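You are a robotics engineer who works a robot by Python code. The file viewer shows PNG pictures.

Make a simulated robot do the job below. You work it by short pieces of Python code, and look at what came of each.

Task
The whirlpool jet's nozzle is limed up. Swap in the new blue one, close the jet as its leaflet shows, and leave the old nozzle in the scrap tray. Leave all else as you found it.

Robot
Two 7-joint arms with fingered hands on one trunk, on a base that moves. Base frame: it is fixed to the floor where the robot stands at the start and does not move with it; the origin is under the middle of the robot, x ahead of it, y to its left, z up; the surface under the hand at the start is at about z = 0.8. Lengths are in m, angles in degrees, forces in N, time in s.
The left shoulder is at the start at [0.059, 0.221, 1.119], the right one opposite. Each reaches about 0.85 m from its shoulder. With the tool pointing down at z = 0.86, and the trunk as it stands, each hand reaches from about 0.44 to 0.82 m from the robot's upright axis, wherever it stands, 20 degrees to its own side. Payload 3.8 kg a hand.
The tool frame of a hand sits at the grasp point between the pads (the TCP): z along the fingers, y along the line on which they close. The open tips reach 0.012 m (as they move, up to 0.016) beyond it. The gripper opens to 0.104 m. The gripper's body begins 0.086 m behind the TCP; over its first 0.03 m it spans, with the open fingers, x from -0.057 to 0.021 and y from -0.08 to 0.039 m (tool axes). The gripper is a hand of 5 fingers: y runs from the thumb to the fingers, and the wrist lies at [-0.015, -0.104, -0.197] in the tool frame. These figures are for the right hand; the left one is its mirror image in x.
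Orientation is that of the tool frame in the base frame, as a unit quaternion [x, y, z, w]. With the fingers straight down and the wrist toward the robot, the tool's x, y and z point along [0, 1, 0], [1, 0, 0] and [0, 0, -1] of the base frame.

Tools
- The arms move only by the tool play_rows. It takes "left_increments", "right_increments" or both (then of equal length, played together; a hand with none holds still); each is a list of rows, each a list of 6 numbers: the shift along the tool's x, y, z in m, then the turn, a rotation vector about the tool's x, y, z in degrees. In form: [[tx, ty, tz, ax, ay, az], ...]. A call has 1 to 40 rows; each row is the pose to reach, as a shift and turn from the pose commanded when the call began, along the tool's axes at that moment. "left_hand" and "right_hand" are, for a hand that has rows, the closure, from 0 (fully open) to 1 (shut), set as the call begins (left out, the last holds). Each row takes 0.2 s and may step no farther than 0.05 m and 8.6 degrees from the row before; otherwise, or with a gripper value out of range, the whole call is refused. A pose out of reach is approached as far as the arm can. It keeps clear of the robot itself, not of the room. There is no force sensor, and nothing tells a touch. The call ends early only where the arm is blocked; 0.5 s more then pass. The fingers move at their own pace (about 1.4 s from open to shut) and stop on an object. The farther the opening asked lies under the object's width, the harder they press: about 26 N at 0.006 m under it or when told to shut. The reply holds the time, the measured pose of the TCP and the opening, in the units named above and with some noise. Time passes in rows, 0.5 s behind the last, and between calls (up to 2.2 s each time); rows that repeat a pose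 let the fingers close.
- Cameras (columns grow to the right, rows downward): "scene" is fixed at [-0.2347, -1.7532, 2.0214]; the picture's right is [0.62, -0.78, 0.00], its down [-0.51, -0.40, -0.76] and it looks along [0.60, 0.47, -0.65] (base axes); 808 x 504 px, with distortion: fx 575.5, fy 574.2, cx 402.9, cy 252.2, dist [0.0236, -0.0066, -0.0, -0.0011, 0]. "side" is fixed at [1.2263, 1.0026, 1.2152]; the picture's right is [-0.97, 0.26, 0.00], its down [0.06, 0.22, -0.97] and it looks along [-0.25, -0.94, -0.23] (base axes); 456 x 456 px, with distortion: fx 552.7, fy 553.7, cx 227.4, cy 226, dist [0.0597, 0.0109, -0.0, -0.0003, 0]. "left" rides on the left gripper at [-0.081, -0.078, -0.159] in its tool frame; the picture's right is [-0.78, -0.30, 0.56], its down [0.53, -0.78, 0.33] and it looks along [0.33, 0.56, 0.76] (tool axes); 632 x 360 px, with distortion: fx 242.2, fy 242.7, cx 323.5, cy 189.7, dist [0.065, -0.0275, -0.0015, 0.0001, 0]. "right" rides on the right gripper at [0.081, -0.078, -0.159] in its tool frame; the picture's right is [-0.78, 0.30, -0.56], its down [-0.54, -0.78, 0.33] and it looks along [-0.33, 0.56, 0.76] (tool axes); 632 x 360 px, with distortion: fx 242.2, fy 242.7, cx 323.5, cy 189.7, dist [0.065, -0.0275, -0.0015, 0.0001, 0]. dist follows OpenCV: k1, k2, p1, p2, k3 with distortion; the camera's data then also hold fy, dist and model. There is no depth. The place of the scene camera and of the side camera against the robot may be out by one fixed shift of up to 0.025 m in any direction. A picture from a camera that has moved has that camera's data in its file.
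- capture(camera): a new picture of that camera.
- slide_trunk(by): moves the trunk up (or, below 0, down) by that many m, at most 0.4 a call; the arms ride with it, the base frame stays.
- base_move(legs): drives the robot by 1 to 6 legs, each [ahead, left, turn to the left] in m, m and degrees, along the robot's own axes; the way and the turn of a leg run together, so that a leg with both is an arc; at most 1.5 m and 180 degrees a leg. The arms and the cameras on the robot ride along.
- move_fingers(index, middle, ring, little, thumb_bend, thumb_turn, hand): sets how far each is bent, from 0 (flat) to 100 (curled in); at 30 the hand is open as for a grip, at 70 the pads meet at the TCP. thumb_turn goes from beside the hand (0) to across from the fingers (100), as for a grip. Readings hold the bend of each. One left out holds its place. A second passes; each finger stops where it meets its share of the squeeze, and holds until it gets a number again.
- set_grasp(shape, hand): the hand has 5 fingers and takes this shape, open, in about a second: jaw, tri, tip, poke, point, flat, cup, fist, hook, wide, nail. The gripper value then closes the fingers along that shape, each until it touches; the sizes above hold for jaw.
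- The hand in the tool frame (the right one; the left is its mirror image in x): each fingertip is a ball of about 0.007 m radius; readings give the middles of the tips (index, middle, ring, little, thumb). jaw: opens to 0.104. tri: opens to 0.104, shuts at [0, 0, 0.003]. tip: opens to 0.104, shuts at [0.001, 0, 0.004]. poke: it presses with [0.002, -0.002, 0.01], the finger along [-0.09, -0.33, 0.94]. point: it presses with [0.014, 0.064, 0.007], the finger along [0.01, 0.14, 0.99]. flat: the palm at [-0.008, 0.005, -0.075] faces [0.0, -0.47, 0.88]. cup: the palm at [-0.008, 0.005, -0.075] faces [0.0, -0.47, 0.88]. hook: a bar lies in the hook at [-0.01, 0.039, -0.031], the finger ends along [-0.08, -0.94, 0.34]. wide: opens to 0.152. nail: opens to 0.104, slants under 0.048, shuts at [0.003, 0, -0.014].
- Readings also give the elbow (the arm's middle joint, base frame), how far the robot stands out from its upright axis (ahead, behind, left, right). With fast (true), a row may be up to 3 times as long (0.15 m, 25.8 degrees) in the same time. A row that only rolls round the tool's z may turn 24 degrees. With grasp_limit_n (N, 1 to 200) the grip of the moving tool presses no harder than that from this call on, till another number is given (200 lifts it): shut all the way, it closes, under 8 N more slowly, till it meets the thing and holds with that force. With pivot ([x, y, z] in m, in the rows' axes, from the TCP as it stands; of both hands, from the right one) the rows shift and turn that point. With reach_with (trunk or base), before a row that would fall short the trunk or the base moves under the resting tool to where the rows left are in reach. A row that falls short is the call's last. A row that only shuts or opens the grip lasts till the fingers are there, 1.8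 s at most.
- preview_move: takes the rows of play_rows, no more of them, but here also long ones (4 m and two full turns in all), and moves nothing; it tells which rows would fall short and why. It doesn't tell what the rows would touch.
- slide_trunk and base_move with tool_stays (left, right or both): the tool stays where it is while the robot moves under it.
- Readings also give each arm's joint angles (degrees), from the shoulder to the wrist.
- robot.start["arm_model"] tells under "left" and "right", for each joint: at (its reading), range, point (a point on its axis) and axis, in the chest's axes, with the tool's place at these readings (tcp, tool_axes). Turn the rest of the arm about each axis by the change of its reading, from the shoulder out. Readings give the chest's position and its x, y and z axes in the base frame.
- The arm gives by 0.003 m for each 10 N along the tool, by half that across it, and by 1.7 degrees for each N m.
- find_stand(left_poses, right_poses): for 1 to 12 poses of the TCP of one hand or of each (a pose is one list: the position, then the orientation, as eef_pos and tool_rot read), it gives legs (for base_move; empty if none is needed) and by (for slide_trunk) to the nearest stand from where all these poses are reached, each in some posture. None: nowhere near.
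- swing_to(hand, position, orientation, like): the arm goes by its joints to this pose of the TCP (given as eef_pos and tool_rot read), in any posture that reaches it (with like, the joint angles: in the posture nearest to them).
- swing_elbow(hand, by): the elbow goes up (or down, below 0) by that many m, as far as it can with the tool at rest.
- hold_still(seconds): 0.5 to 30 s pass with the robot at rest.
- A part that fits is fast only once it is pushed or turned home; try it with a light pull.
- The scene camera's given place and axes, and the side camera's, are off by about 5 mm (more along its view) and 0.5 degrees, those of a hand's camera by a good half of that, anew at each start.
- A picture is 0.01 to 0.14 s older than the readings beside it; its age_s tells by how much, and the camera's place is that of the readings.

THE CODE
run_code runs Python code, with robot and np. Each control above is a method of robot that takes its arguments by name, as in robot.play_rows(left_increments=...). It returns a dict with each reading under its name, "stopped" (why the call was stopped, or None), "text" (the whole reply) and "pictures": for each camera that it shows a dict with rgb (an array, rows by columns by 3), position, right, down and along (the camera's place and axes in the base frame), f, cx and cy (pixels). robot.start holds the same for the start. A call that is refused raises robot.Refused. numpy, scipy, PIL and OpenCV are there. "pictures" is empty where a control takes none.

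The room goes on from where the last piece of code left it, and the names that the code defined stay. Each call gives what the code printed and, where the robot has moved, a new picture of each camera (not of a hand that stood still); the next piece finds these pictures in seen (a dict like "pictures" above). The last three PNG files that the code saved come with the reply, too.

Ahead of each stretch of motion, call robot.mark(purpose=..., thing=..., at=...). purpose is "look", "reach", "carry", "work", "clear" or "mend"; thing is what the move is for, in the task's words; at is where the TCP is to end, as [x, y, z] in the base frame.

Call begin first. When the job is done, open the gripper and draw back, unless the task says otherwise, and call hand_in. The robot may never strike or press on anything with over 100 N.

Request:
begin()

```text
The code runs in /workdir/runs/start0.
time: 0.0
left_eef_pos: [0.4768, 0.1916, 0.9936]
left_tool_rot: [0.707, 0.707, 0.0, 0.0]
left_opening: 0.1036
left_shape: jaw
left_bend: [30.0, 30.0, 30.0, 30.0, 30.0, 97.0]
left_fingertips: [[-0.0065, 0.0582, 0.0037], [0.0111, 0.0592, 0.0042], [0.0285, 0.0594, -0.001], [0.043, 0.0571, -0.0187], [0.0001, -0.0593, 0.0019]]
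left_joint angles: [48.0, 33.1, -16.8, 129.2, 35.7, -115.0, 36.0]
left_elbow: [0.2325, 0.376, 0.9399]
right_eef_pos: [0.4281, -0.2268, 1.0268]
right_tool_rot: [0.707, 0.707, 0.0, 0.001]
right_opening: 0.1036
right_shape: jaw
right_bend: [30.0, 30.0, 30.0, 30.0, 30.0, 97.0]
right_fingertips: [[0.0059, 0.0576, 0.0032], [-0.0111, 0.0591, 0.0038], [-0.0272, 0.0592, -0.0002], [-0.0434, 0.0569, -0.0187], [-0.0003, -0.0599, 0.0023]]
right_joint angles: [51.0, 53.0, -13.5, 136.8, 58.0, -111.0, 46.5]
right_elbow: [0.1998, -0.4484, 1.0035]
trunk travel left (down, up): [-0.2, 0.256]
robot x, y, heading: [0.0011, -0.0008, 0.1]
stands out: [0.553, 0.316, 0.447, 0.529]
chest position: [0.0207, 0.0004, 1.1256]
chest axes: [[0.9851, 0.0, -0.1721], [0.0, 1.0, 0.0], [0.1721, 0.0, 0.9851]]
at 0 s; pictures: scene, right, left, side
```

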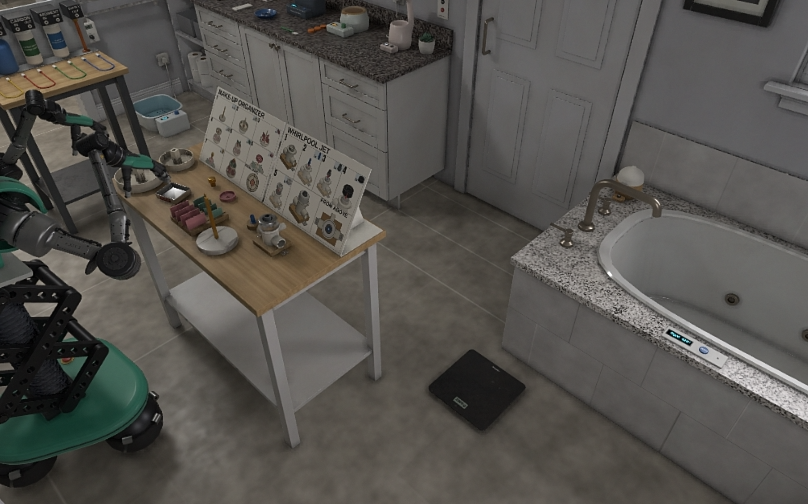

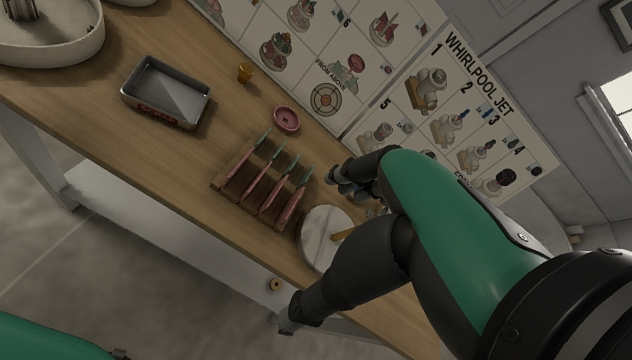

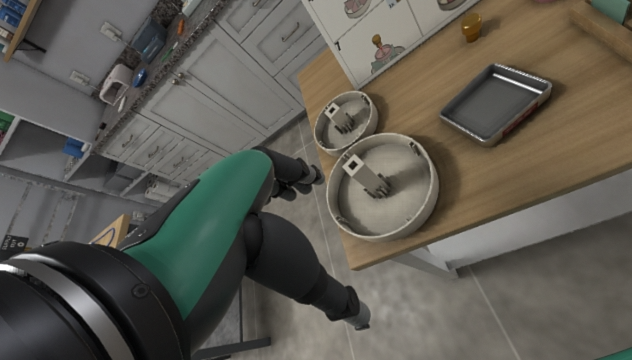

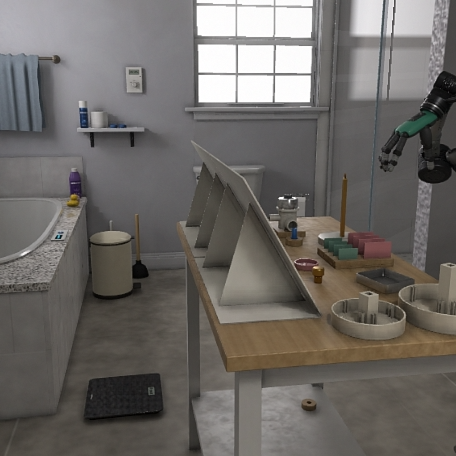

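```python
from PIL import Image
import cv2, json
S=robot.start
print(S.keys())
for k,p in S['pictures'].items():
    print(k,{a:(b if a!='rgb' else b.shape) for a,b in p.items()})
print(S['arm_model'])
def crop(p,box,scale,name):
    im=Image.fromarray(p['rgb'] if isinstance(p,dict) else p).crop(box)
    im=im.resize((int(im.width*scale),int(im.height*scale)),Image.BICUBIC); im.save(name)
crop(S['pictures']['scene'],(180,110,390,300),5,'a.png')
crop(S['pictures']['right'],(330,10,580,250),4.5,'b.png')
crop(S['pictures']['side'],(240,160,420,310),6,'c.png')
```

```text
dict_keys(['stopped', 'text', 'time', 'left_eef_pos', 'left_tool_rot', 'left_opening', 'left_shape', 'left_bend', 'left_fingertips', 'left_joint angles', 'left_elbow', 'right_eef_pos', 'right_tool_rot', 'right_opening', 'right_shape', 'right_bend', 'right_fingertips', 'right_joint angles', 'right_elbow', 'trunk travel left (down, up)', 'robot x, y, heading', 'stands out', 'chest position', 'chest axes', 'pictures', 'arm_model'])
scene {'position': array([-0.2347, -1.7532,  2.0214]), 'right': array([ 0.6203, -0.7844,  0.    ]), 'down': array([-0.5081, -0.4019, -0.7618]), 'along': array([ 0.5975,  0.4725, -0.6478]), 'f': 575.5, 'cx': 402.9, 'cy': 252.2, 'fy': 574.2, 'dist': array([ 0.0236, -0.0066, -0.    , -0.0011,  0.    ]), 'model': 'radial', 'age_s': 0.115, 'rgb': (504, 808, 3)}
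right {'position': array([ 0.3492, -0.146 ,  1.1863]), 'right': array([ 0.2968, -0.7758,  0.5569]), 'down': array([-0.7765, -0.5355, -0.3322]), 'along': array([ 0.5559, -0.3337, -0.7613]), 'f': 242.2, 'cx': 323.5, 'cy': 189.7, 'fy': 242.7, 'dist': array([ 0.065 , -0.0275, -0.0015,  0.0001,  0.    ]), 'model': 'radial', 'age_s': 0.094, 'rgb': (360, 632, 3)}
left {'position': array([0.3975, 0.1108, 1.1515]), 'right': array([-0.2965, -0.7759, -0.5569]), 'down': array([-0.7775,  0.5347, -0.331 ]), 'along': array([ 0.5546,  0.3349, -0.7618]), 'f': 242.2, 'cx': 323.5, 'cy': 189.7, 'fy': 242.7, 'dist': array([ 0.065 , -0.0275, -0.0015,  0.0001,  0.    ]), 'model': 'radial', 'age_s': 0.12, 'rgb': (360, 632, 3)}
side {'position': array([1.2263, 1.0026, 1.2152]), 'right': array([-0.9659,  0.259 ,  0.    ]), 'down': array([ 0.059 ,  0.2201, -0.9737]), 'along': array([-0.2522, -0.9405, -0.2279]), 'f': 552.7, 'cx': 227.4, 'cy': 226.0, 'fy': 553.7, 'dist': array([ 0.0597,  0.0109, -0.    , -0.0003,  0.    ]), 'model': 'radial', 'age_s': 0.12, 'rgb': (456, 456, 3)}
{'left': {'at': [48.02, 33.13, -16.79, 129.24, 35.68, -114.96, 36.02], 'range': [[-66.0, 170.0], [-23.0, 147.0], [-147.0, 147.0], [2.0, 144.0], [-164.0, 164.0], [-115.0, 115.0], [-172.0, 172.0]], 'point': [[0.0397, 0.1521, 0.0002], [0.0397, 0.2211, 0.0002], [0.0942, 0.269, -0.0488], [0.2439, 0.3736, -0.1454], [0.2926, 0.3256, -0.0604], [0.3356, 0.2067, 0.1233], [0.3758, 0.2067, 0.0858]], 'axis': [[0.0, -1.0, 0.0], [0.6687, 0.0, 0.7436], [-0.6227, -0.5466, 0.5599], [0.1959, -0.8017, -0.5647], [-0.1928, 0.5331, -0.8238], [-0.4017, -0.8088, -0.4295], [-0.7303, 0.0, 0.6831]], 'slides': [False, False, False, False, False, False, False], 'tcp': [0.4724, 0.1917, -0.053], 'tool_axes': [[0.0, 1.0, 0.0], [0.9851, 0.0, 0.1721], [0.1721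, 0.0, -0.9851]]}, 'right': {'at': [51.04, 52.98, -13.46, 136.78, 57.97, -111.04, 46.54], 'range': [[-66.0, 170.0], [-23.0, 147.0], [-147.0, 147.0], [2.0, 144.0], [-164.0, 164.0], [-115.0, 115.0], [-172.0, 172.0]], 'point': [[0.0397, -0.1521, 0.0002], [0.0397, -0.2211, 0.0002], [0.0807, -0.291, -0.0329], [0.1988, -0.4501, -0.0914], [0.2431, -0.3921, -0.0104], [0.2824, -0.2409, 0.1488], [0.3226, -0.2409, 0.1113]], 'axis': [[0.0, -1.0, 0.0], [-0.6286, 0.0, -0.7777], [0.4683, -0.7984, -0.3785], [-0.4576, -0.5856, 0.6691], [0.1764, 0.6778, 0.7138], [0.4962, -0.6875, 0.5302], [0.7301, -0.0001, -0.6834]], 'slides': [False, False, False, False, False, False, False], 'tcp': [0.4192, -0.226, -0.0275], 'tool_axes': [[-0.0002, 1.0, -0.0003], [0.9851, 0.0002, 0.1718], [0.1718, -0.0003, -0.9851]]}}
at 0 s; pictures: a.png, b.png, c.png
```

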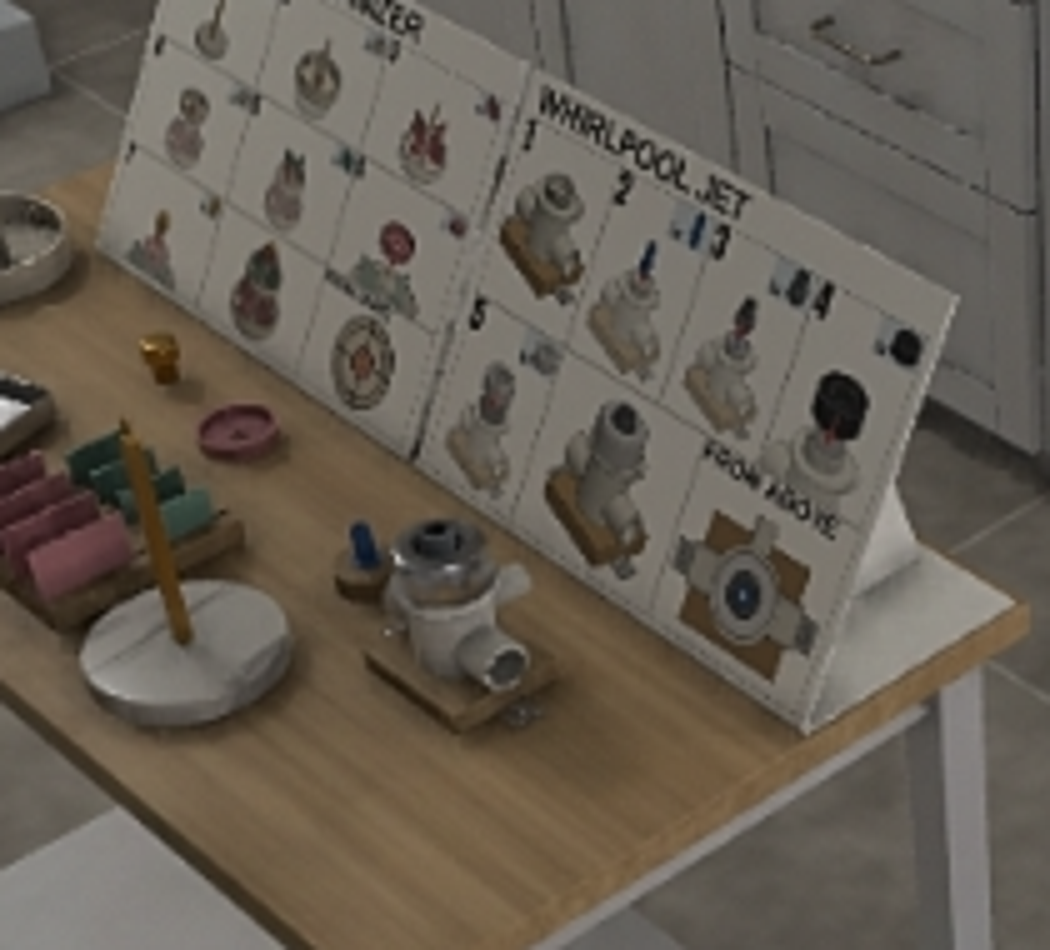

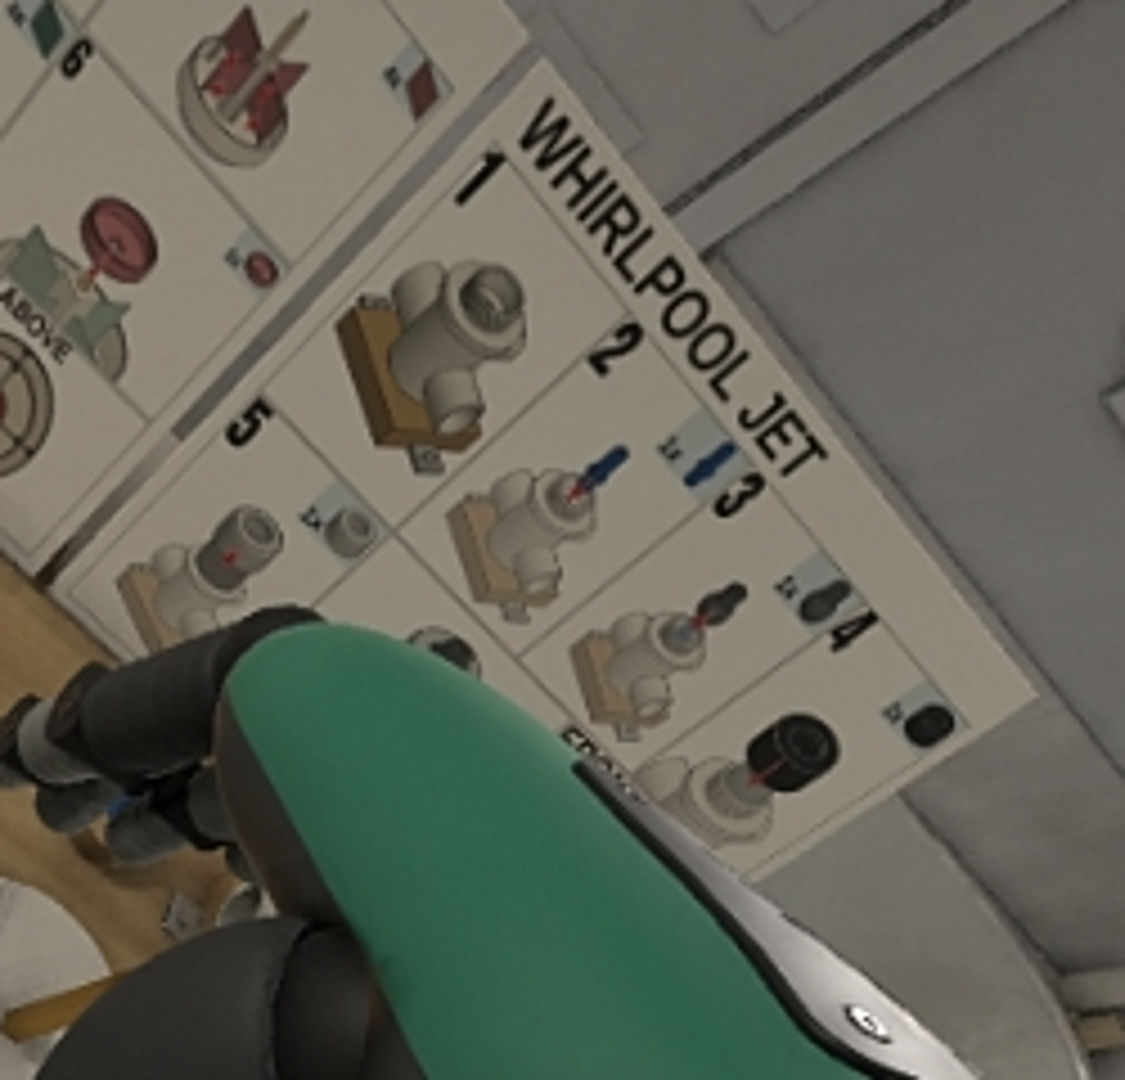

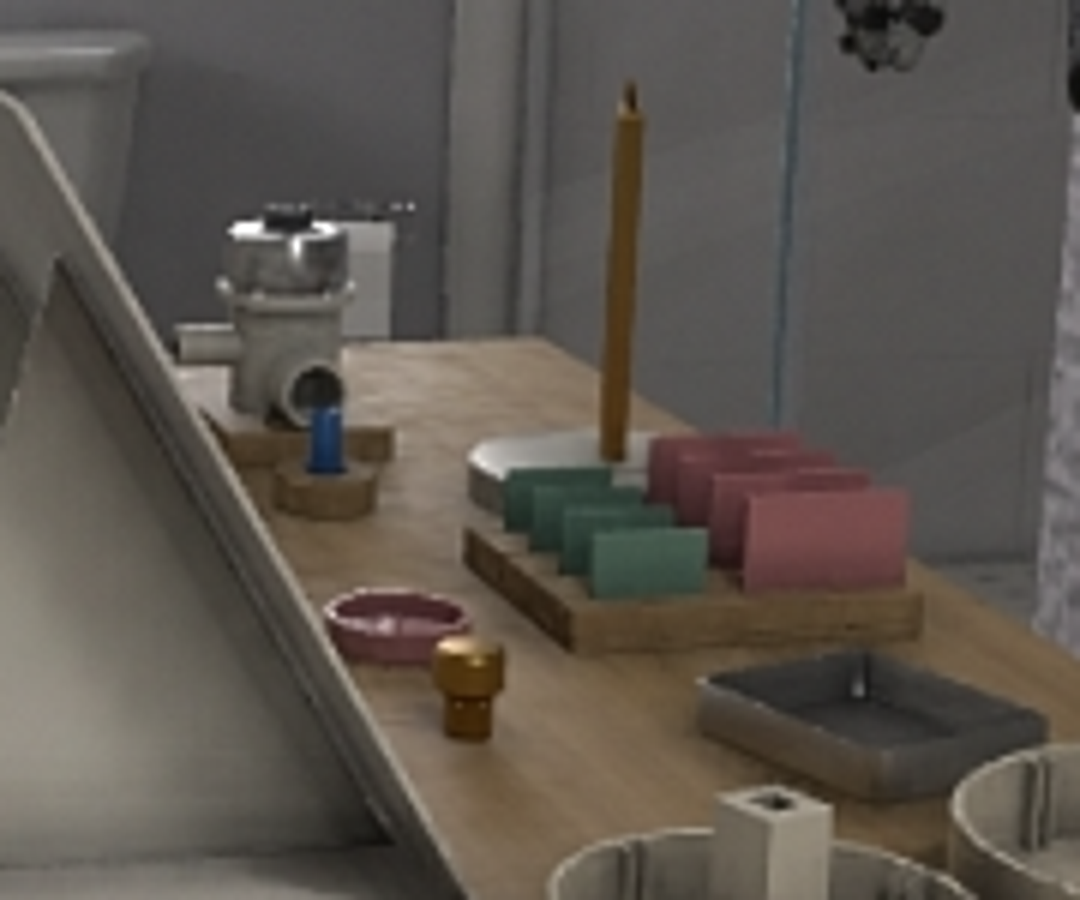

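```python
from scipy.spatial.transform import Rotation as Rot
def cap(cam,n=1):
    ps=[robot.capture(camera=cam) for _ in range(n)]
    p=dict(ps[-1]['pictures'][cam])
    p['rgb']=np.mean([q['pictures'][cam]['rgb'].astype(float) for q in ps],0).round().astype(np.uint8)
    return p
def K(p): return np.array([[p['f'],0,p['cx']],[0,p.get('fy',p['f']),p['cy']],[0,0,1.]])
def Rm(p): return np.array([p['right'],p['down'],p['along']])
def ray(p,u,v):
    x=cv2.undistortPoints(np.array([[[u,v]]],float),K(p),np.array(p['dist']))[0,0]
    d=Rm(p).T@np.array([x[0],x[1],1]); return np.array(p['position']),d/np.linalg.norm(d)
def onz(p,u,v,z):
    o,d=ray(p,u,v); return o+d*(z-o[2])/d[2]
def proj(p,X):
    X=np.atleast_2d(np.array(X,float)); c=(X-p['position'])@Rm(p).T
    return cv2.projectPoints(c,np.zeros(3),np.zeros(3),K(p),np.array(p['dist']))[0][:,0]
def tri(obs):
    A=np.zeros((3,3));b=np.zeros(3);rs=[]
    for p,u,v in obs:
        o,d=ray(p,u,v);M=np.eye(3)-np.outer(d,d);A+=M;b+=M@o;rs.append((o,M))
    X=np.linalg.solve(A,b); return X,[round(float(np.linalg.norm(M@(X-o))),4) for o,M in rs]
np.set_printoptions(precision=4,suppress=True)
r=robot.capture(camera='scene'); print(r['text'][:300])
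P0={c:cap(c,6) for c in ['scene','side','right','left']}
print(robot.capture(camera='scene').get('time'))
crop(P0['scene'],(235,200,305,265),14,'a.png')
crop(P0['side'],(262,185,322,255),14,'b.png')
crop(P0['scene'],(270,120,375,255),8,'c.png')
```

```text
taken
None
at 0 s; pictures: a.png, b.png, c.png
```

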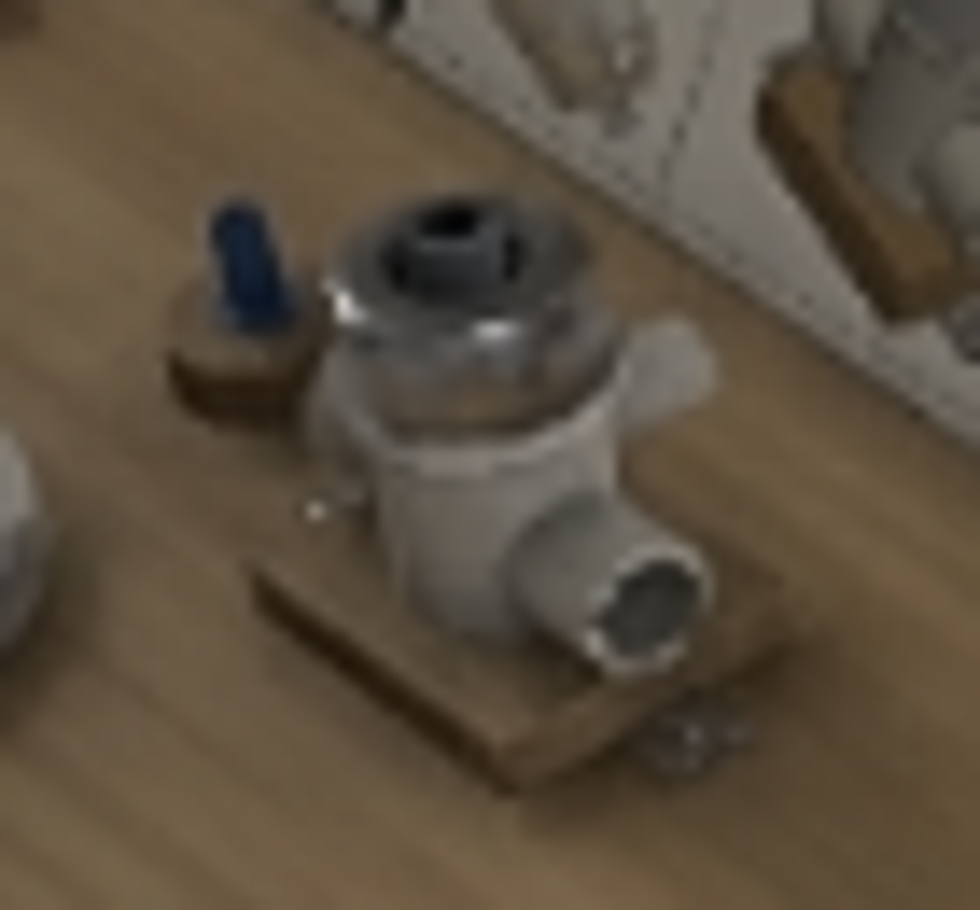

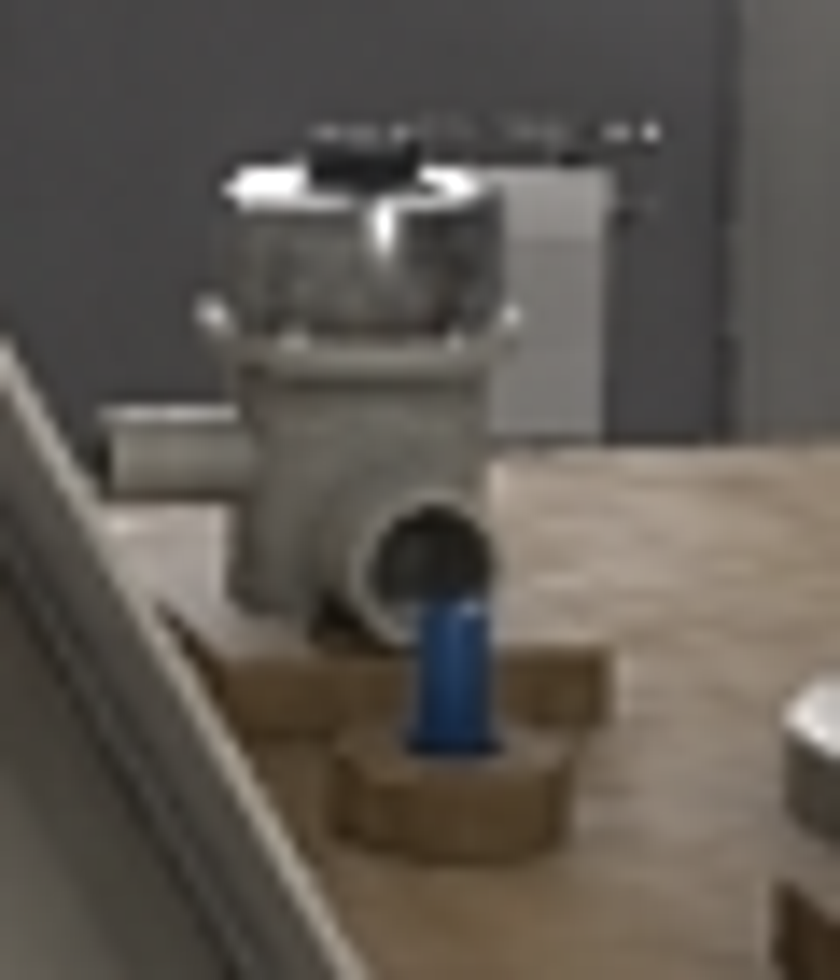

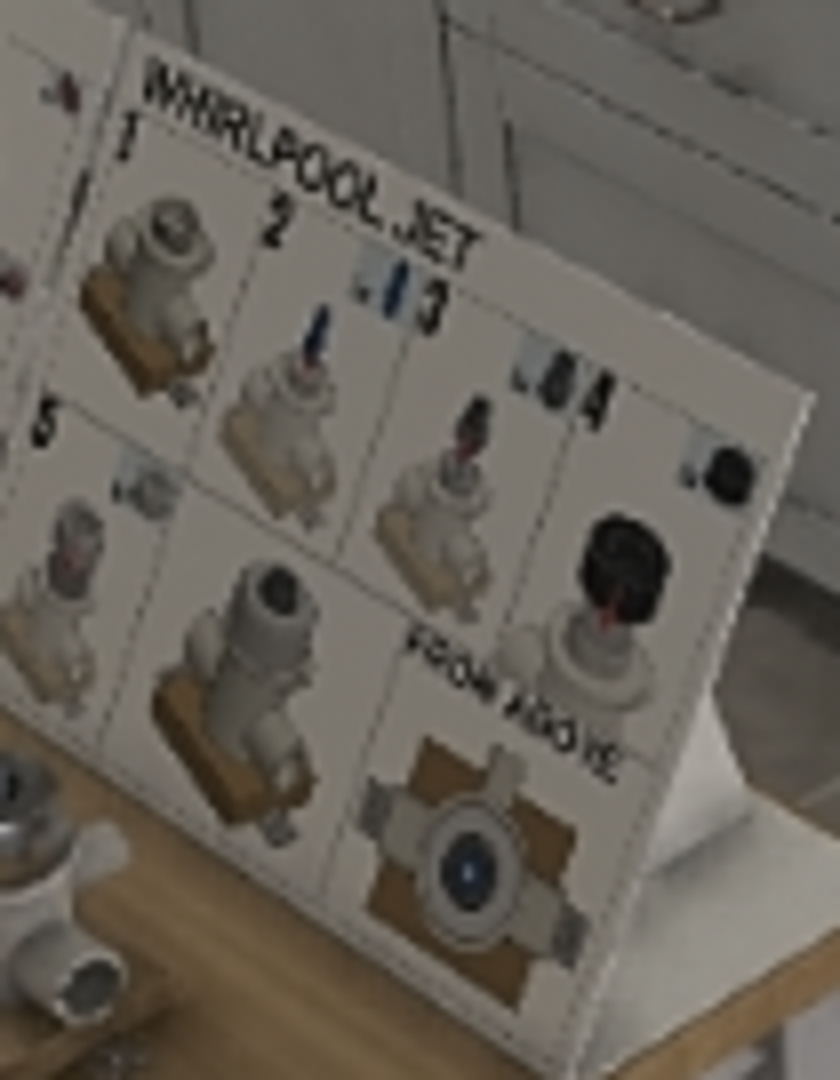

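```python
def uv(box,s,X,Y): return box[0]+X/s-0.5, box[1]+Y/s-0.5
sc,sd,pr,pl=P0['scene'],P0['side'],P0['right'],P0['left']
A=lambda X,Y:(sc,*uv((235,200),14,X,Y)); B=lambda X,Y:(sd,*uv((262,185),14,X,Y))
print('eyeball top',tri([A(450,220),B(364,148)]))
print('trim top',tri([A(455,262),B(360,185)]))
print('blue top',tri([A(235,215),B(455,605)]))
print('blue base',tri([A(260,320),B(455,748)]))
crop(sc,(100,150,250,270),7,'a.png')
crop(pr,(100,20,400,300),4,'b.png')
crop(pl,(290,0,620,260),3.5,'c.png')
```

```text
eyeball top (array([ 0.6406, -0.5098,  0.9326]), [0.0037, 0.0037])
trim top (array([ 0.639 , -0.5127,  0.9237]), [0.0026, 0.0026])
blue top (array([ 0.6665, -0.3882,  0.8629]), [0.0037, 0.0037])
blue base (array([ 0.665 , -0.3908,  0.8332]), [0.0041, 0.0041])
at 0 s; pictures: a.png, b.png, c.png
```

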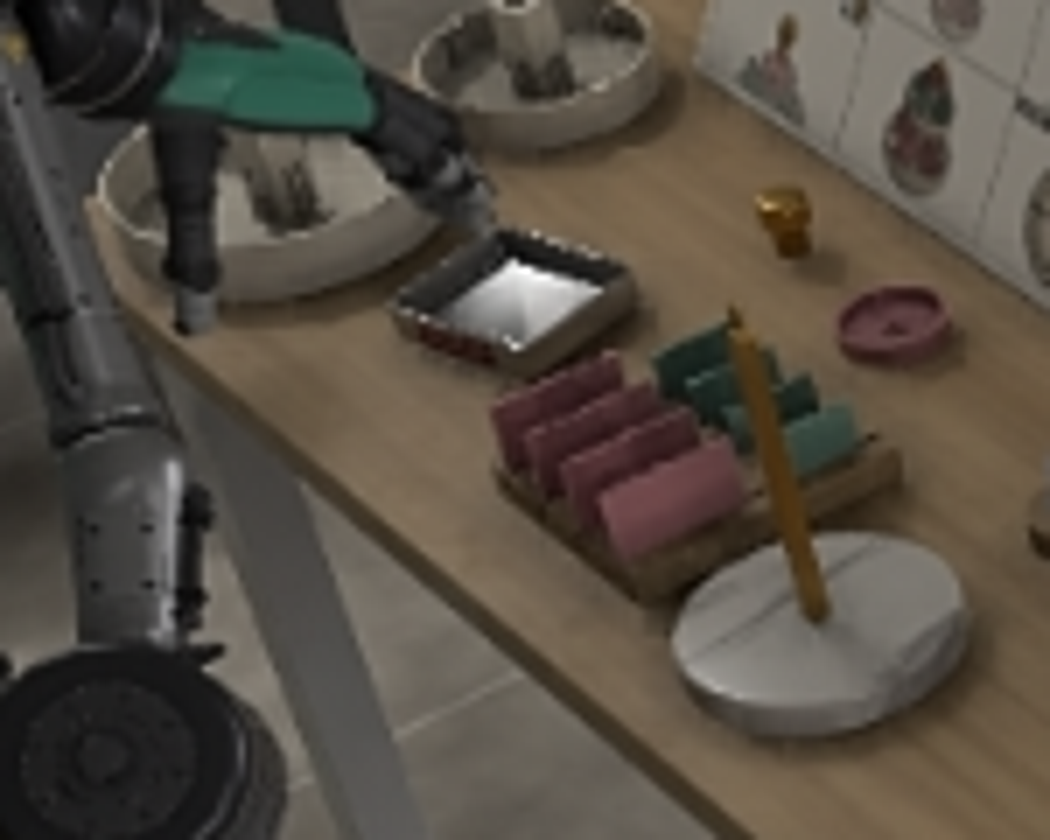

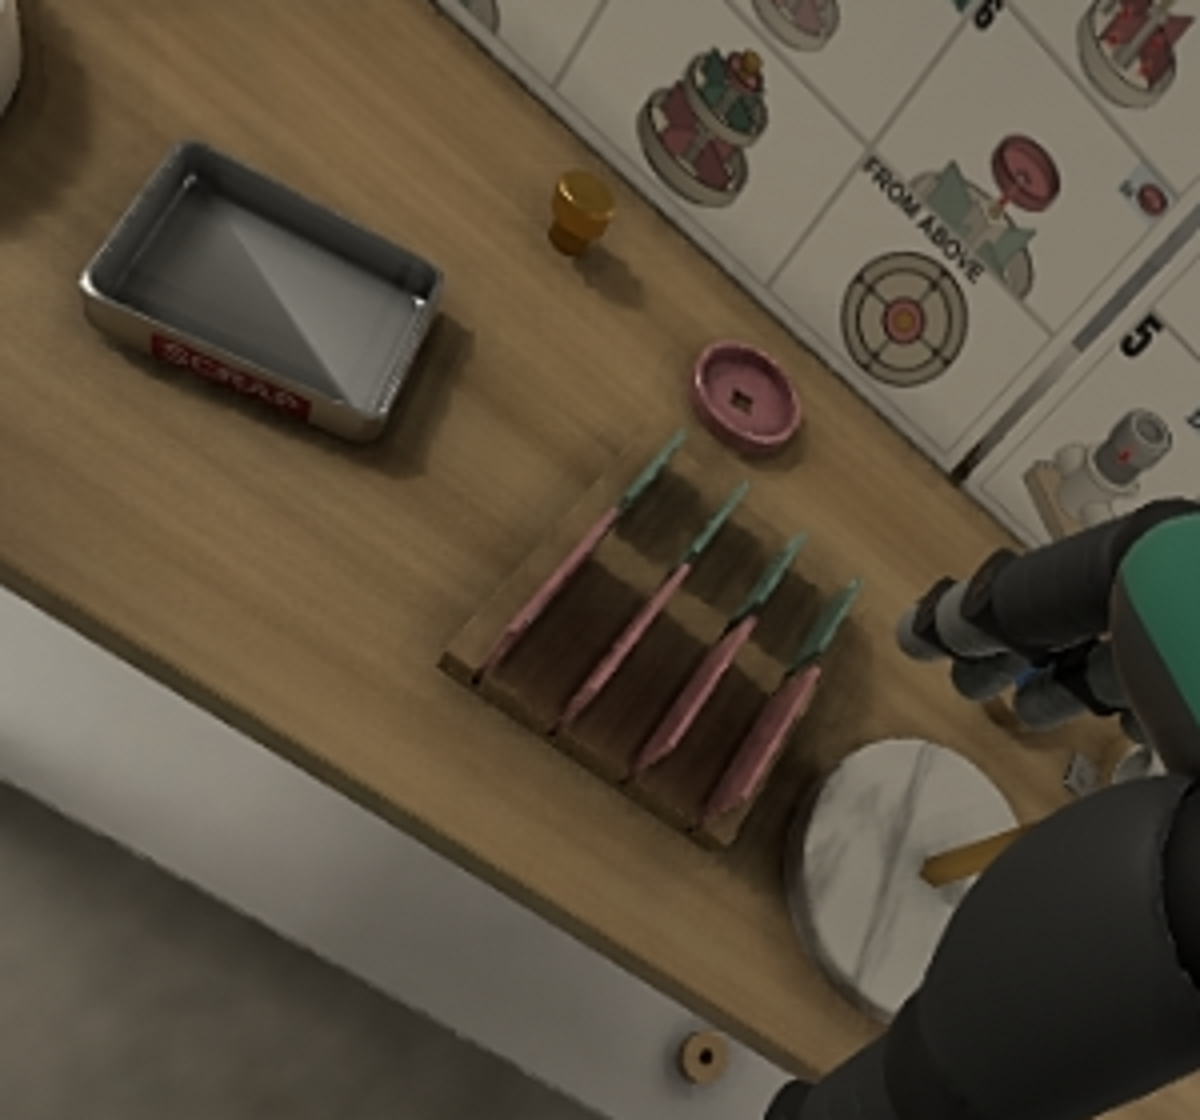

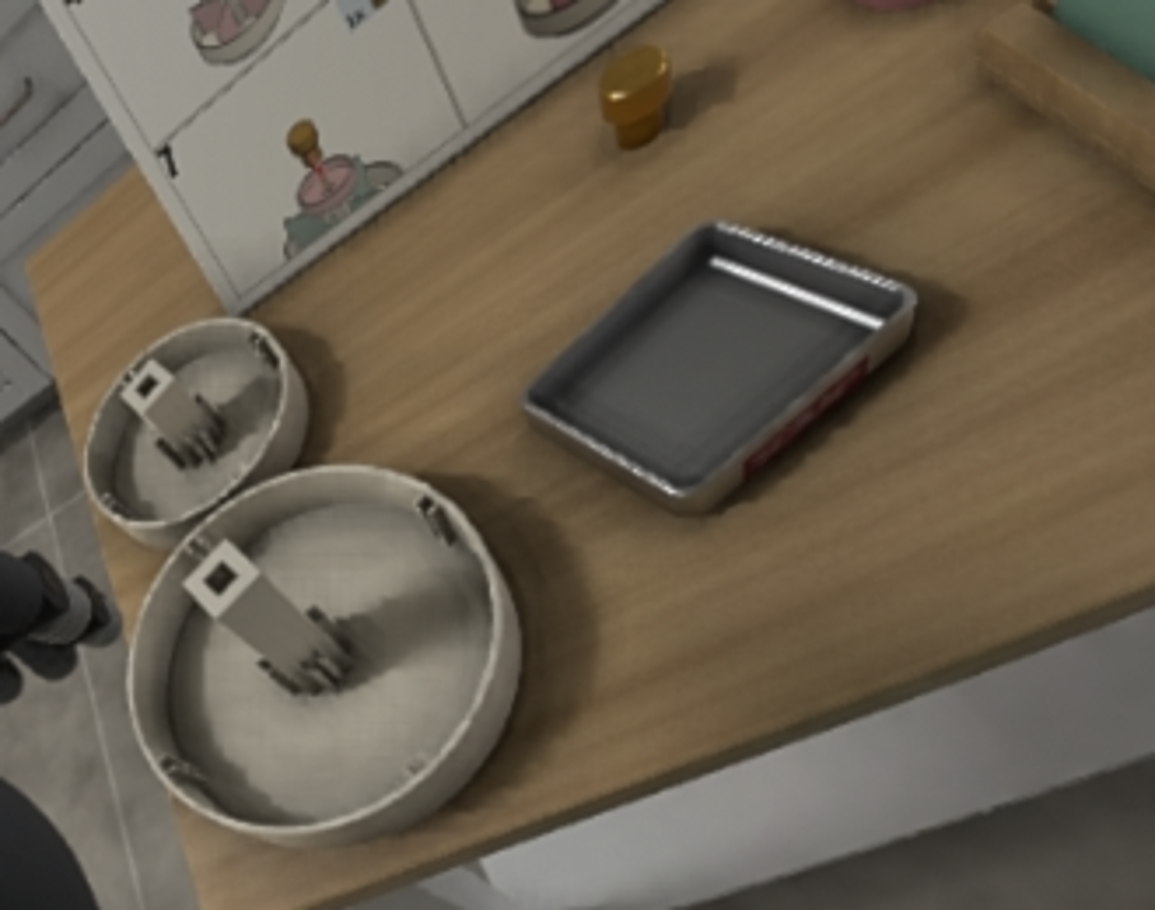

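```python
A2=lambda X,Y:(sc,*uv((100,150),7,X,Y)); R2=lambda X,Y:(pr,*uv((100,20),4,X,Y)); L2=lambda X,Y:(pl,*uv((290,0),3.5,X,Y)); B2=lambda X,Y:(sd,*uv((240,160),6,X,Y))
pts={'knob top':([R2(584,195),L2(638,70)],[A2(782,200),B2(468,648)]),
'knob bottom':([R2(570,238),L2(638,132)],[A2(793,245),B2(468,735)]),
'tray FL':([R2(188,143),L2(526,402)],[A2(508,230),B2(885,752)]),
'tray FR':([R2(441,273),L2(714,223)],[A2(630,272),B2(700,680)]),
'tray NR':([R2(375,422),L2(915,293)],[A2(518,348),B2(865,650)]),
'tray NL':([R2(83,280),L2(680,497)],[A2(390,308),B2(1045,715)]),
}
for k,(h,f) in pts.items():
    a,b=tri(h),tri(f); print(k,a,b,a[0]-b[0], tri(h+f[:1]))
print('pole top',tri([A2(733,312),B2(630,85)]),'pole base',tri([A2(818,615),B2(613,458)]),tri([A2(818,615),R2(930,875)]))
print('dish',tri([A2(893,320),B2(397,608)]),tri([A2(893,320),R2(747,395)]))
```

```text
knob top (array([ 0.7307, -0.0672,  0.8339]), [0.0013, 0.0013]) (array([ 0.7358, -0.0777,  0.8481]), [0.0051, 0.0051]) [-0.0051  0.0105 -0.0141] (array([ 0.7396, -0.0678,  0.8328]), [0.0042, 0.007, 0.0106])
knob bottom (array([ 0.737 , -0.0675,  0.7993]), [0.0023, 0.0023]) (array([ 0.7376, -0.0726,  0.8164]), [0.0058, 0.0058]) [-0.0006  0.0052 -0.0171] (array([ 0.7405, -0.067 ,  0.8032]), [0.003, 0.0075, 0.0105])
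tray FL (array([0.6329, 0.0411, 0.82  ]), [0.0013, 0.0013]) (array([0.6359, 0.0333, 0.8357]), [0.0098, 0.0098]) [-0.003   0.0077 -0.0157] (array([0.6403, 0.0412, 0.8201]), [0.0048, 0.0074, 0.012])
tray FR (array([ 0.6519, -0.0458,  0.8221]), [0.002, 0.002]) (array([ 0.6544, -0.0538,  0.836 ]), [0.0053, 0.0053]) [-0.0025  0.008  -0.014 ] (array([ 0.657 , -0.046 ,  0.8232]), [0.0027, 0.0067, 0.0093])
tray NR (array([ 0.5787, -0.0642,  0.818 ]), [0.0005, 0.0005]) (array([ 0.578 , -0.0681,  0.8367]), [0.0045, 0.0045]) [ 0.0007  0.0039 -0.0187] (array([ 0.5791, -0.0632,  0.8257]), [0.0053, 0.0039, 0.0084])
tray NL (array([0.5596, 0.0261, 0.8199]), [0.001, 0.001]) (array([0.5583, 0.0157, 0.8363]), [0.006, 0.006]) [ 0.0012  0.0104 -0.0164] (array([0.5624, 0.0257, 0.8229]), [0.0029, 0.0049, 0.0077])
pole top (array([ 0.5333, -0.3655,  1.0101]), [0.0035, 0.0035]) pole base (array([ 0.5348, -0.363 ,  0.8369]), [0.0044, 0.0044]) (array([ 0.5385, -0.3561,  0.8269]), [0.0058, 0.0058])
dish (array([ 0.716 , -0.1884,  0.8297]), [0.0046, 0.0046]) (array([ 0.7252, -0.175 ,  0.8136]), [0.0066, 0.0066])
at 0 s; pictures: none, as the robot has not moved
```

```python
OFF=np.array([-0.002,0.007,-0.016])
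for nm,(u,v) in {'near right':(258,311),'far right':(385,235),'near left':(112,178)}.items():
    print(nm,onz(sc,u,v,0.816)+OFF)
A3=lambda X,Y:uv((180,110),5,X,Y)
print('leaflet base R',onz(sc,*A3(808,733),0.816)+OFF,'leaflet base mid',onz(sc,*A3(415,460),0.816)+OFF)
print('leaflet top R',tri([(sc,*A3(958,297)),(pr,*uv((330,10),4.5,1038,695))]))
print('board corners',[onz(sc,*uv((235,200),14,*q),0.816+0.016)+OFF for q in [(252,562),(500,750),(805,600)]])
print('marble', [onz(sc,*uv((100,150),7,*q),0.836)+OFF for q in [(672,640),(970,605),(800,705)]])
from scipy.optimize import least_squares
AM=S['arm_model']
def fk(hand,q,full=False):
    m=AM[hand]; R=np.eye(3); t=np.zeros(3); pts=[]
    for i in range(7):
        a=np.array(m['axis'][i]); a=a/np.linalg.norm(a); p=np.array(m['point'][i])
        pts.append(R@p+t)
        Ri=Rot.from_rotvec(a*np.radians(q[i]-m['at'][i])).as_matrix()
        t=R@(p-Ri@p)+t; R=R@Ri
    T=np.array(m['tool_axes']).T
    return (R@np.array(m['tcp'])+t, R@T, pts) if full else (R@np.array(m['tcp'])+t, R@T)
C0=np.array(S['chest position']); CA0=np.array(S['chest axes']).T
for h in ['left','right']:
    p,R=fk(h,S[h+'_joint angles']); print(h,C0+CA0@p,S[h+'_eef_pos'],'\n',CA0@R)
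    print(np.array(AM[h]['tool_axes']))
```

```text
near right [ 0.4108 -0.7023  0.8   ]
far right [ 0.9078 -0.7646  0.8   ]
near left [0.5336 0.2647 0.8   ]
leaflet base R [ 0.737  -0.7236  0.8   ] leaflet base mid [ 0.7832 -0.2955  0.8   ]
leaflet top R (array([ 0.8888, -0.7401,  1.0696]), [0.0032, 0.0032])
board corners [array([ 0.6054, -0.4539,  0.816 ]), array([ 0.5954, -0.5505,  0.816 ]), array([ 0.6755, -0.5651,  0.816 ])]
marble [array([ 0.484 , -0.3192,  0.82  ]), array([ 0.5861, -0.4063,  0.82  ]), array([ 0.4911, -0.4036,  0.82  ])]
left [0.4768 0.192  0.9917] [0.4768, 0.1916, 0.9936] 
 [[ 0.0003  1.     -0.0018]
 [ 1.     -0.0003  0.    ]
 [ 0.     -0.0018 -1.    ]]
[[ 0.      1.      0.    ]
 [ 0.9851  0.      0.1721]
 [ 0.1721  0.     -0.9851]]
right [ 0.4287 -0.2254  1.0259] [0.4281, -0.2268, 1.0268] 
 [[-0.0018  1.     -0.0012]
 [ 1.      0.0018 -0.0008]
 [-0.0008 -0.0012 -1.    ]]
[[-0.0002  1.     -0.0003]
 [ 0.9851  0.0002  0.1718]
 [ 0.1718 -0.0003 -0.9851]]
at 0 s; pictures: none, as the robot has not moved
```

```python
def Rdown(yaw,tilt=0,roll=0):
    R0=np.array([[0,1,0],[1,0,0],[0,0,-1.]]).T
    return Rot.from_euler('z',yaw,degrees=True).as_matrix()@R0@Rot.from_euler('xy',[tilt,roll],degrees=True).as_matrix()
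def ik(hand,p,R,C,CA,q0=None,tries=1):
    m=AM[hand]; lo,hi=np.array(m['range']).T; pl_=CA.T@(np.array(p)-C); Rl=CA.T@R
    mid=(lo+hi)/2; half=(hi-lo)/2
    def f(q):
        a,b=fk(hand,q)
        return np.r_[(a-pl_)*100, Rot.from_matrix(Rl.T@b).as_rotvec()*20, 0.05*((q-mid)/half)**3]
    best=None; rng=np.random.default_rng(0)
    for k in range(tries):
        s=np.clip(np.array(m['at'] if q0 is None else q0)+(rng.normal(0,30,7) if k else 0),lo+1,hi-1)
        r=least_squares(f,s,bounds=(lo,hi),max_nfev=60)
        if best is None or r.cost<best.cost: best=r
    return best.x, np.linalg.norm(best.fun[:6])
def chest(bx,by,h,dz):
    Rz=Rot.from_euler('z',h,degrees=True).as_matrix()
    return np.array([bx,by,0])+Rz@(C0+[0,0,dz]), Rz@CA0
JET=np.array([0.638,-0.504,0.895]); BLUE=np.array([0.664,-0.382,0.838]); TRAY=np.array([0.606,-0.011,0.83])
for st in [(0.05,-0.3,0,0.1),(0.05,-0.45,0,0.1),(0.05,-0.45,0,0.2),(0.08,-0.55,15,0.15),(0.08,-0.35,-7,0.15)]:
    C,CA=chest(*st); print('stand',st)
    for nm,P,ys in [('jet',JET,[-30,0,30,60,90,120]),('blue',BLUE,[60,90,110]),('tray',TRAY,[30,60])]:
        for y in ys:
            q,e=ik('right',P,Rdown(y),C,CA); el=C+CA@fk('right',q,True)[2][3]
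            print('  ',nm,y,q.round(0),round(e,2),'elbow',el.round(2))
```

```text
stand (0.05, -0.3, 0, 0.1)
   jet -30 [ 45.  31. -40.  98.  12. -91.  64.] 0.0 elbow [ 0.28 -0.65  1.02]
   jet 0 [ 47.  43. -43. 101.  32. -72.  40.] 0.0 elbow [ 0.26 -0.7   1.05]
   jet 30 [ 46.  44. -37.  94.  55. -63.  -0.] 0.0 elbow [ 0.26 -0.71  1.05]
   jet 60 [ 57.  44. -46.  81.  82. -66. -41.] 0.0 elbow [ 0.29 -0.71  1.08]
   jet 90 [ 71.  38. -60.  61. 101. -78. -77.] 0.0 elbow [ 0.33 -0.68  1.11]
   jet 120 [  82.   23.  -73.   34.  107.  -96. -111.] 0.0 elbow [ 0.38 -0.61  1.14]
   blue 60 [ 59.  25. -51.  68.  70. -59. -36.] 0.0 elbow [ 0.33 -0.62  1.05]
   blue 90 [ 71.  16. -59.  43.  92. -72. -77.] 0.0 elbow [ 0.37 -0.58  1.09]
   blue 110 [  81.    1.  -68.   11.  102.  -83. -108.] 0.67 elbow [ 0.39 -0.5   1.13]
   tray 30 [ 74. -23. -90.  38.  39. -44.  48.] 2.54 elbow [ 0.34 -0.38  1.11]
   tray 60 [ 76. -23. -90.  31.  73. -35.  -5.] 2.42 elbow [ 0.34 -0.38  1.11]
stand (0.05, -0.45, 0, 0.1)
   jet -30 [ 58.  14. -58.  86.  10. -97.  78.] 0.0 elbow [ 0.34 -0.72  1.04]
   jet 0 [ 52.  21. -50.  94.  17. -81.  48.] 0.0 elbow [ 0.31 -0.75  1.02]
   jet 30 [ 51.  25. -45.  92.  37. -69.  13.] 0.0 elbow [ 0.31 -0.77  1.03]
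   jet 60 [ 64.  30. -58.  81.  71. -61. -22.] 0.0 elbow [ 0.33 -0.8   1.08]
   jet 90 [ 73.  24. -64.  62.  94. -71. -63.] 0.0 elbow [ 0.36 -0.76  1.1 ]
   jet 120 [  82.    8.  -70.   32.  103.  -90. -100.] 0.0 elbow [ 0.39 -0.68  1.14]
   blue 60 [ 71.   8. -71.  54.  72. -49. -23.] 0.0 elbow [ 0.37 -0.68  1.08]
   blue 90 [ 80. -12. -68.  11.  99. -64. -81.] 0.2 elbow [ 0.38 -0.58  1.13]
   blue 110 [ 82. -12. -87.  11. 118. -70. -98.] 2.57 elbow [ 0.38 -0.58  1.14]
   tray 30 [ 70. -23. -90.  44.  25. -34.  61.] 13.12 elbow [ 0.33 -0.53  1.09]
   tray 60 [ 71. -23. -90.  41.  49. -24.  18.] 12.55 elbow [ 0.34 -0.53  1.1 ]
stand (0.05, -0.45, 0, 0.2)
   jet -30 [ 50.  11. -57.  75.   2. -85.  80.] 0.0 elbow [ 0.31 -0.7   1.11]
   jet 0 [ 44.  17. -50.  83.   9. -68.  48.] 0.0 elbow [ 0.29 -0.74  1.09]
   jet 30 [ 42.  19. -42.  81.  30. -58.   7.] 0.0 elbow [ 0.28 -0.75  1.09]
   jet 60 [ 57.  25. -59.  70.  70. -51. -32.] 0.0 elbow [ 0.32 -0.77  1.14]
   jet 90 [ 65.  16. -60.  47.  89. -67. -75.] 0.0 elbow [ 0.35 -0.73  1.17]
   jet 120 [  78.   -2.  -82.   11.  112.  -81. -115.] 1.19 elbow [ 0.38 -0.63  1.21]
   blue 60 [ 66.  -5. -71.  25.  83. -39. -46.] 0.0 elbow [ 0.36 -0.62  1.17]
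   blue 90 [ 71. -11. -77.  11. 107. -51. -88.] 2.82 elbow [ 0.36 -0.59  1.19]
   blue 110 [  72.  -11.  -76.   11.  105.  -60. -103.] 5.04 elbow [ 0.36 -0.59  1.19]
   tray 30 [ 60. -23. -90.  38.  13. -27.  65.] 15.71 elbow [ 0.31 -0.53  1.15]
   tray 60 [ 62. -23. -90.  35.  39. -18.  20.] 15.33 elbow [ 0.31 -0.53  1.16]
stand (0.08, -0.55, 15, 0.15)
   jet -30 [  47.   16.  -52.   90.    1. -103.   88.] 0.0 elbow [ 0.39 -0.76  1.05]
   jet 0 [ 43.  26. -51. 100.   9. -85.  64.] 0.0 elbow [ 0.38 -0.81  1.05]
   jet 30 [ 38.  30. -43. 101.  24. -69.  30.] 0.0 elbow [ 0.37 -0.84  1.05]
   jet 60 [ 47.  37. -49.  95.  54. -58.  -5.] 0.0 elbow [ 0.39 -0.86  1.08]
   jet 90 [ 58.  37. -58.  81.  84. -61. -47.] 0.0 elbow [ 0.43 -0.85  1.12]
   jet 120 [ 69.  28. -66.  62.  99. -77. -82.] 0.0 elbow [ 0.45 -0.8   1.14]
   blue 60 [ 59.  15. -64.  64.  52. -47.  -4.] 0.0 elbow [ 0.43 -0.74  1.09]
   blue 90 [ 67.   9. -67.  44.  87. -53. -57.] 0.0 elbow [ 0.44 -0.7   1.12]
   blue 110 [ 75.  -7. -66.  11.  98. -66. -92.] 0.56 elbow [ 0.44 -0.62  1.16]
   tray 30 [ 69. -23. -90.  33.  21. -32.  72.] 14.92 elbow [ 0.37 -0.55  1.14]
   tray 60 [ 70. -23. -90.  30.  41. -20.  32.] 14.16 elbow [ 0.37 -0.55  1.14]
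stand (0.08, -0.35, -7, 0.15)
   jet -30 [ 46.  19. -51.  91.   4. -88.  69.] 0.0 elbow [ 0.29 -0.67  1.05]
   jet 0 [ 41.  24. -44.  96.  17. -72.  38.] 0.0 elbow [ 0.26 -0.7   1.05]
   jet 30 [ 43.  28. -41.  91.  42. -63.  -0.] 0.0 elbow [ 0.26 -0.72  1.06]
   jet 60 [ 60.  33. -59.  79.  78. -58. -37.] 0.0 elbow [ 0.3  -0.74  1.11]
   jet 90 [ 68.  25. -63.  59.  95. -73. -76.] 0.0 elbow [ 0.34 -0.7   1.13]
   jet 120 [  78.    8.  -70.   27.  100.  -92. -112.] 0.0 elbow [ 0.39 -0.62  1.17]
   blue 60 [ 65.  13. -71.  58.  76. -47. -34.] 0.0 elbow [ 0.35 -0.64  1.11]
   blue 90 [ 71.  -4. -63.  23.  91. -66. -85.] 0.0 elbow [ 0.38 -0.56  1.14]
   blue 110 [  77.  -10.  -84.   11.  114.  -73. -107.] 2.03 elbow [ 0.38 -0.53  1.16]
   tray 30 [ 62. -23. -90.  46.  21. -37.  55.] 8.57 elbow [ 0.33 -0.46  1.11]
   tray 60 [ 64. -23. -90.  42.  50. -27.   8.] 8.17 elbow [ 0.34 -0.46  1.12]
at 0 s; pictures: none, as the robot has not moved
```

```python
def draw(p,pts,box,s,name,off=0,col=(255,0,0),lines=False):
    im=Image.fromarray(p['rgb']).crop(box); im=np.array(im.resize((int(im.width*s),int(im.height*s)),Image.BICUBIC))
    cols=[(255,0,0),(0,255,0),(0,160,255),(255,255,0),(255,0,255),(0,255,255)]
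    for i,grp in enumerate(pts):
        for u,v in proj(p,np.array(grp)-off):
            if abs(u)<5000 and abs(v)<5000: cv2.circle(im,(int(round((u+0.5-box[0])*s)),int(round((v+0.5-box[1])*s))),1 if len(grp)>8 else 3,cols[i%6],-1)
    Image.fromarray(im).save(name)
def circ(c,r,n=48):
    t=np.linspace(0,2*np.pi,n,endpoint=False); return np.c_[c[0]+r*np.cos(t),c[1]+r*np.sin(t),np.full(n,c[2])]
sq=lambda a,z:np.array([[x,y,z] for x in np.linspace(-a,a,20) for y in (-a,a)]+[[y,x,z] for x in np.linspace(-a,a,20) for y in (-a,a)])
draw(sc,[sq(0.316,0.2),sq(0.316,0.0)],(0,230,420,504),2.6,'a.png',off=OFF)
print('leg foot',onz(sc,295,446,0.016)+OFF)
for z in (0.2,0.25,0.3): print('shelf',onz(sc,283,413,z+0.016)+OFF,onz(sc,168,296,z+0.016)+OFF)
for st in [(0.06,-0.27,0,0.08),(0.06,-0.22,0,0.08)]:
    C,CA=chest(*st); print('stand',st)
    for nm,P,ys in [('jet',JET,[-30,0,30,60,90,120]),('blue',BLUE,[70,90]),('tray',TRAY+[0,-0.01,0.02],[40,60]),('spot',[0.52,-0.6,0.82],[30,60,75]),('spot2',[0.62,-0.66,0.82],[30,60,75])]:
        for y in ys:
            q,e=ik('right',P,Rdown(y),C,CA); el=C+CA@fk('right',q,True)[2][3]
            print('  ',nm,y,q.round(0),round(e,2),'elbow',el.round(2))
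```

```text
leg foot [ 0.453 -0.673  0.   ]
shelf [ 0.4493 -0.6486  0.2   ] [0.5489 0.1996 0.2   ]
shelf [ 0.4303 -0.679   0.25  ] [0.5271 0.1457 0.25  ]
shelf [ 0.4113 -0.7094  0.3   ] [0.5054 0.0918 0.3   ]
stand (0.06, -0.27, 0, 0.08)
   jet -30 [ 45.  37. -38. 103.  16. -92.  63.] 0.0 elbow [ 0.28 -0.65  1.01]
   jet 0 [ 50.  52. -46. 104.  39. -69.  42.] 0.0 elbow [ 0.26 -0.71  1.06]
   jet 30 [ 45.  49. -35.  97.  60. -64.  -2.] 0.0 elbow [ 0.26 -0.7   1.05]
   jet 60 [ 56.  49. -44.  83.  86. -67. -42.] 0.0 elbow [ 0.28 -0.7   1.07]
   jet 90 [ 72.  44. -61.  65. 104. -80. -77.] 0.0 elbow [ 0.33 -0.67  1.11]
   jet 120 [  84.   31.  -76.   42.  111.  -97. -110.] 0.0 elbow [ 0.38 -0.62  1.13]
   blue 70 [ 63.  30. -55.  68.  83. -63. -49.] 0.0 elbow [ 0.34 -0.62  1.05]
   blue 90 [ 70.  24. -60.  52.  94. -73. -74.] 0.0 elbow [ 0.37 -0.59  1.07]
   tray 40 [ 77. -16. -85.  48.  47. -51.  32.] 0.0 elbow [ 0.37 -0.38  1.09]
   tray 60 [ 78. -16. -83.  42.  68. -46.  -2.] 0.0 elbow [ 0.37 -0.38  1.1 ]
   spot 30 [ -2.  54.   2. 110.  64. -56. -18.] 0.0 elbow [ 0.11 -0.73  1.02]
   spot 60 [ 12.  58.  -9.  98.  87. -66. -56.] 0.0 elbow [ 0.15 -0.74  1.04]
   spot 75 [ 24.  61. -22.  91.  97. -71. -72.] 0.0 elbow [ 0.18 -0.74  1.06]
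   spot2 30 [ 27.  47.  -9.  81.  68. -63. -35.] 0.0 elbow [ 0.21 -0.7   1.01]
   spot2 60 [ 45.  49. -27.  62.  89. -73. -72.] 0.0 elbow [ 0.26 -0.7   1.05]
   spot2 75 [ 56.  47. -38.  50.  95. -81. -89.] 0.0 elbow [ 0.29 -0.69  1.07]
stand (0.06, -0.22, 0, 0.08)
   jet -30 [ 46.  46. -39. 103.  24. -86.  64.] 0.0 elbow [ 0.27 -0.64  1.04]
   jet 0 [ 35.  44. -22. 103.  35. -73.  26.] 0.0 elbow [ 0.24 -0.64  1.01]
   jet 30 [ 52.  60. -45.  94.  72. -56.  -6.] 0.0 elbow [ 0.25 -0.68  1.09]
   jet 60 [ 59.  54. -48.  79.  94. -67. -49.] 0.0 elbow [ 0.28 -0.66  1.09]
   jet 90 [ 71.  45. -56.  59. 103. -85. -83.] 0.0 elbow [ 0.32 -0.63  1.1 ]
   jet 120 [  85.   31.  -76.   34.  110. -101. -117.] 0.0 elbow [ 0.38 -0.57  1.14]
   blue 70 [ 61.  34. -51.  67.  85. -66. -54.] 0.0 elbow [ 0.33 -0.59  1.05]
   blue 90 [ 70.  28. -59.  52.  96. -76. -79.] 0.0 elbow [ 0.36 -0.56  1.08]
   tray 40 [ 75.  -4. -83.  63.  44. -54.  34.] 0.0 elbow [ 0.38 -0.39  1.08]
   tray 60 [ 75.  -4. -81.  58.  63. -49.   1.] 0.0 elbow [ 0.39 -0.39  1.08]
   spot 30 [ -4.  55.   8. 104.  71. -56. -28.] 0.0 elbow [ 0.11 -0.68  1.03]
   spot 60 [ 12.  61.  -7.  91.  94. -67. -64.] 0.0 elbow [ 0.15 -0.7   1.06]
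   spot 75 [ 26.  65. -23.  83. 103. -72. -80.] 0.0 elbow [ 0.18 -0.7   1.08]
   spot2 30 [ 30.  49.  -9.  72.  74. -63. -43.] 0.0 elbow [ 0.21 -0.66  1.03]
   spot2 60 [ 51.  49. -30.  49.  93. -76. -81.] 0.0 elbow [ 0.27 -0.65  1.07]
   spot2 75 [  65.   44.  -44.   31.   97.  -85. -100.] 0.0 elbow [ 0.32 -0.63  1.09]
at 0 s; pictures: a.png
```

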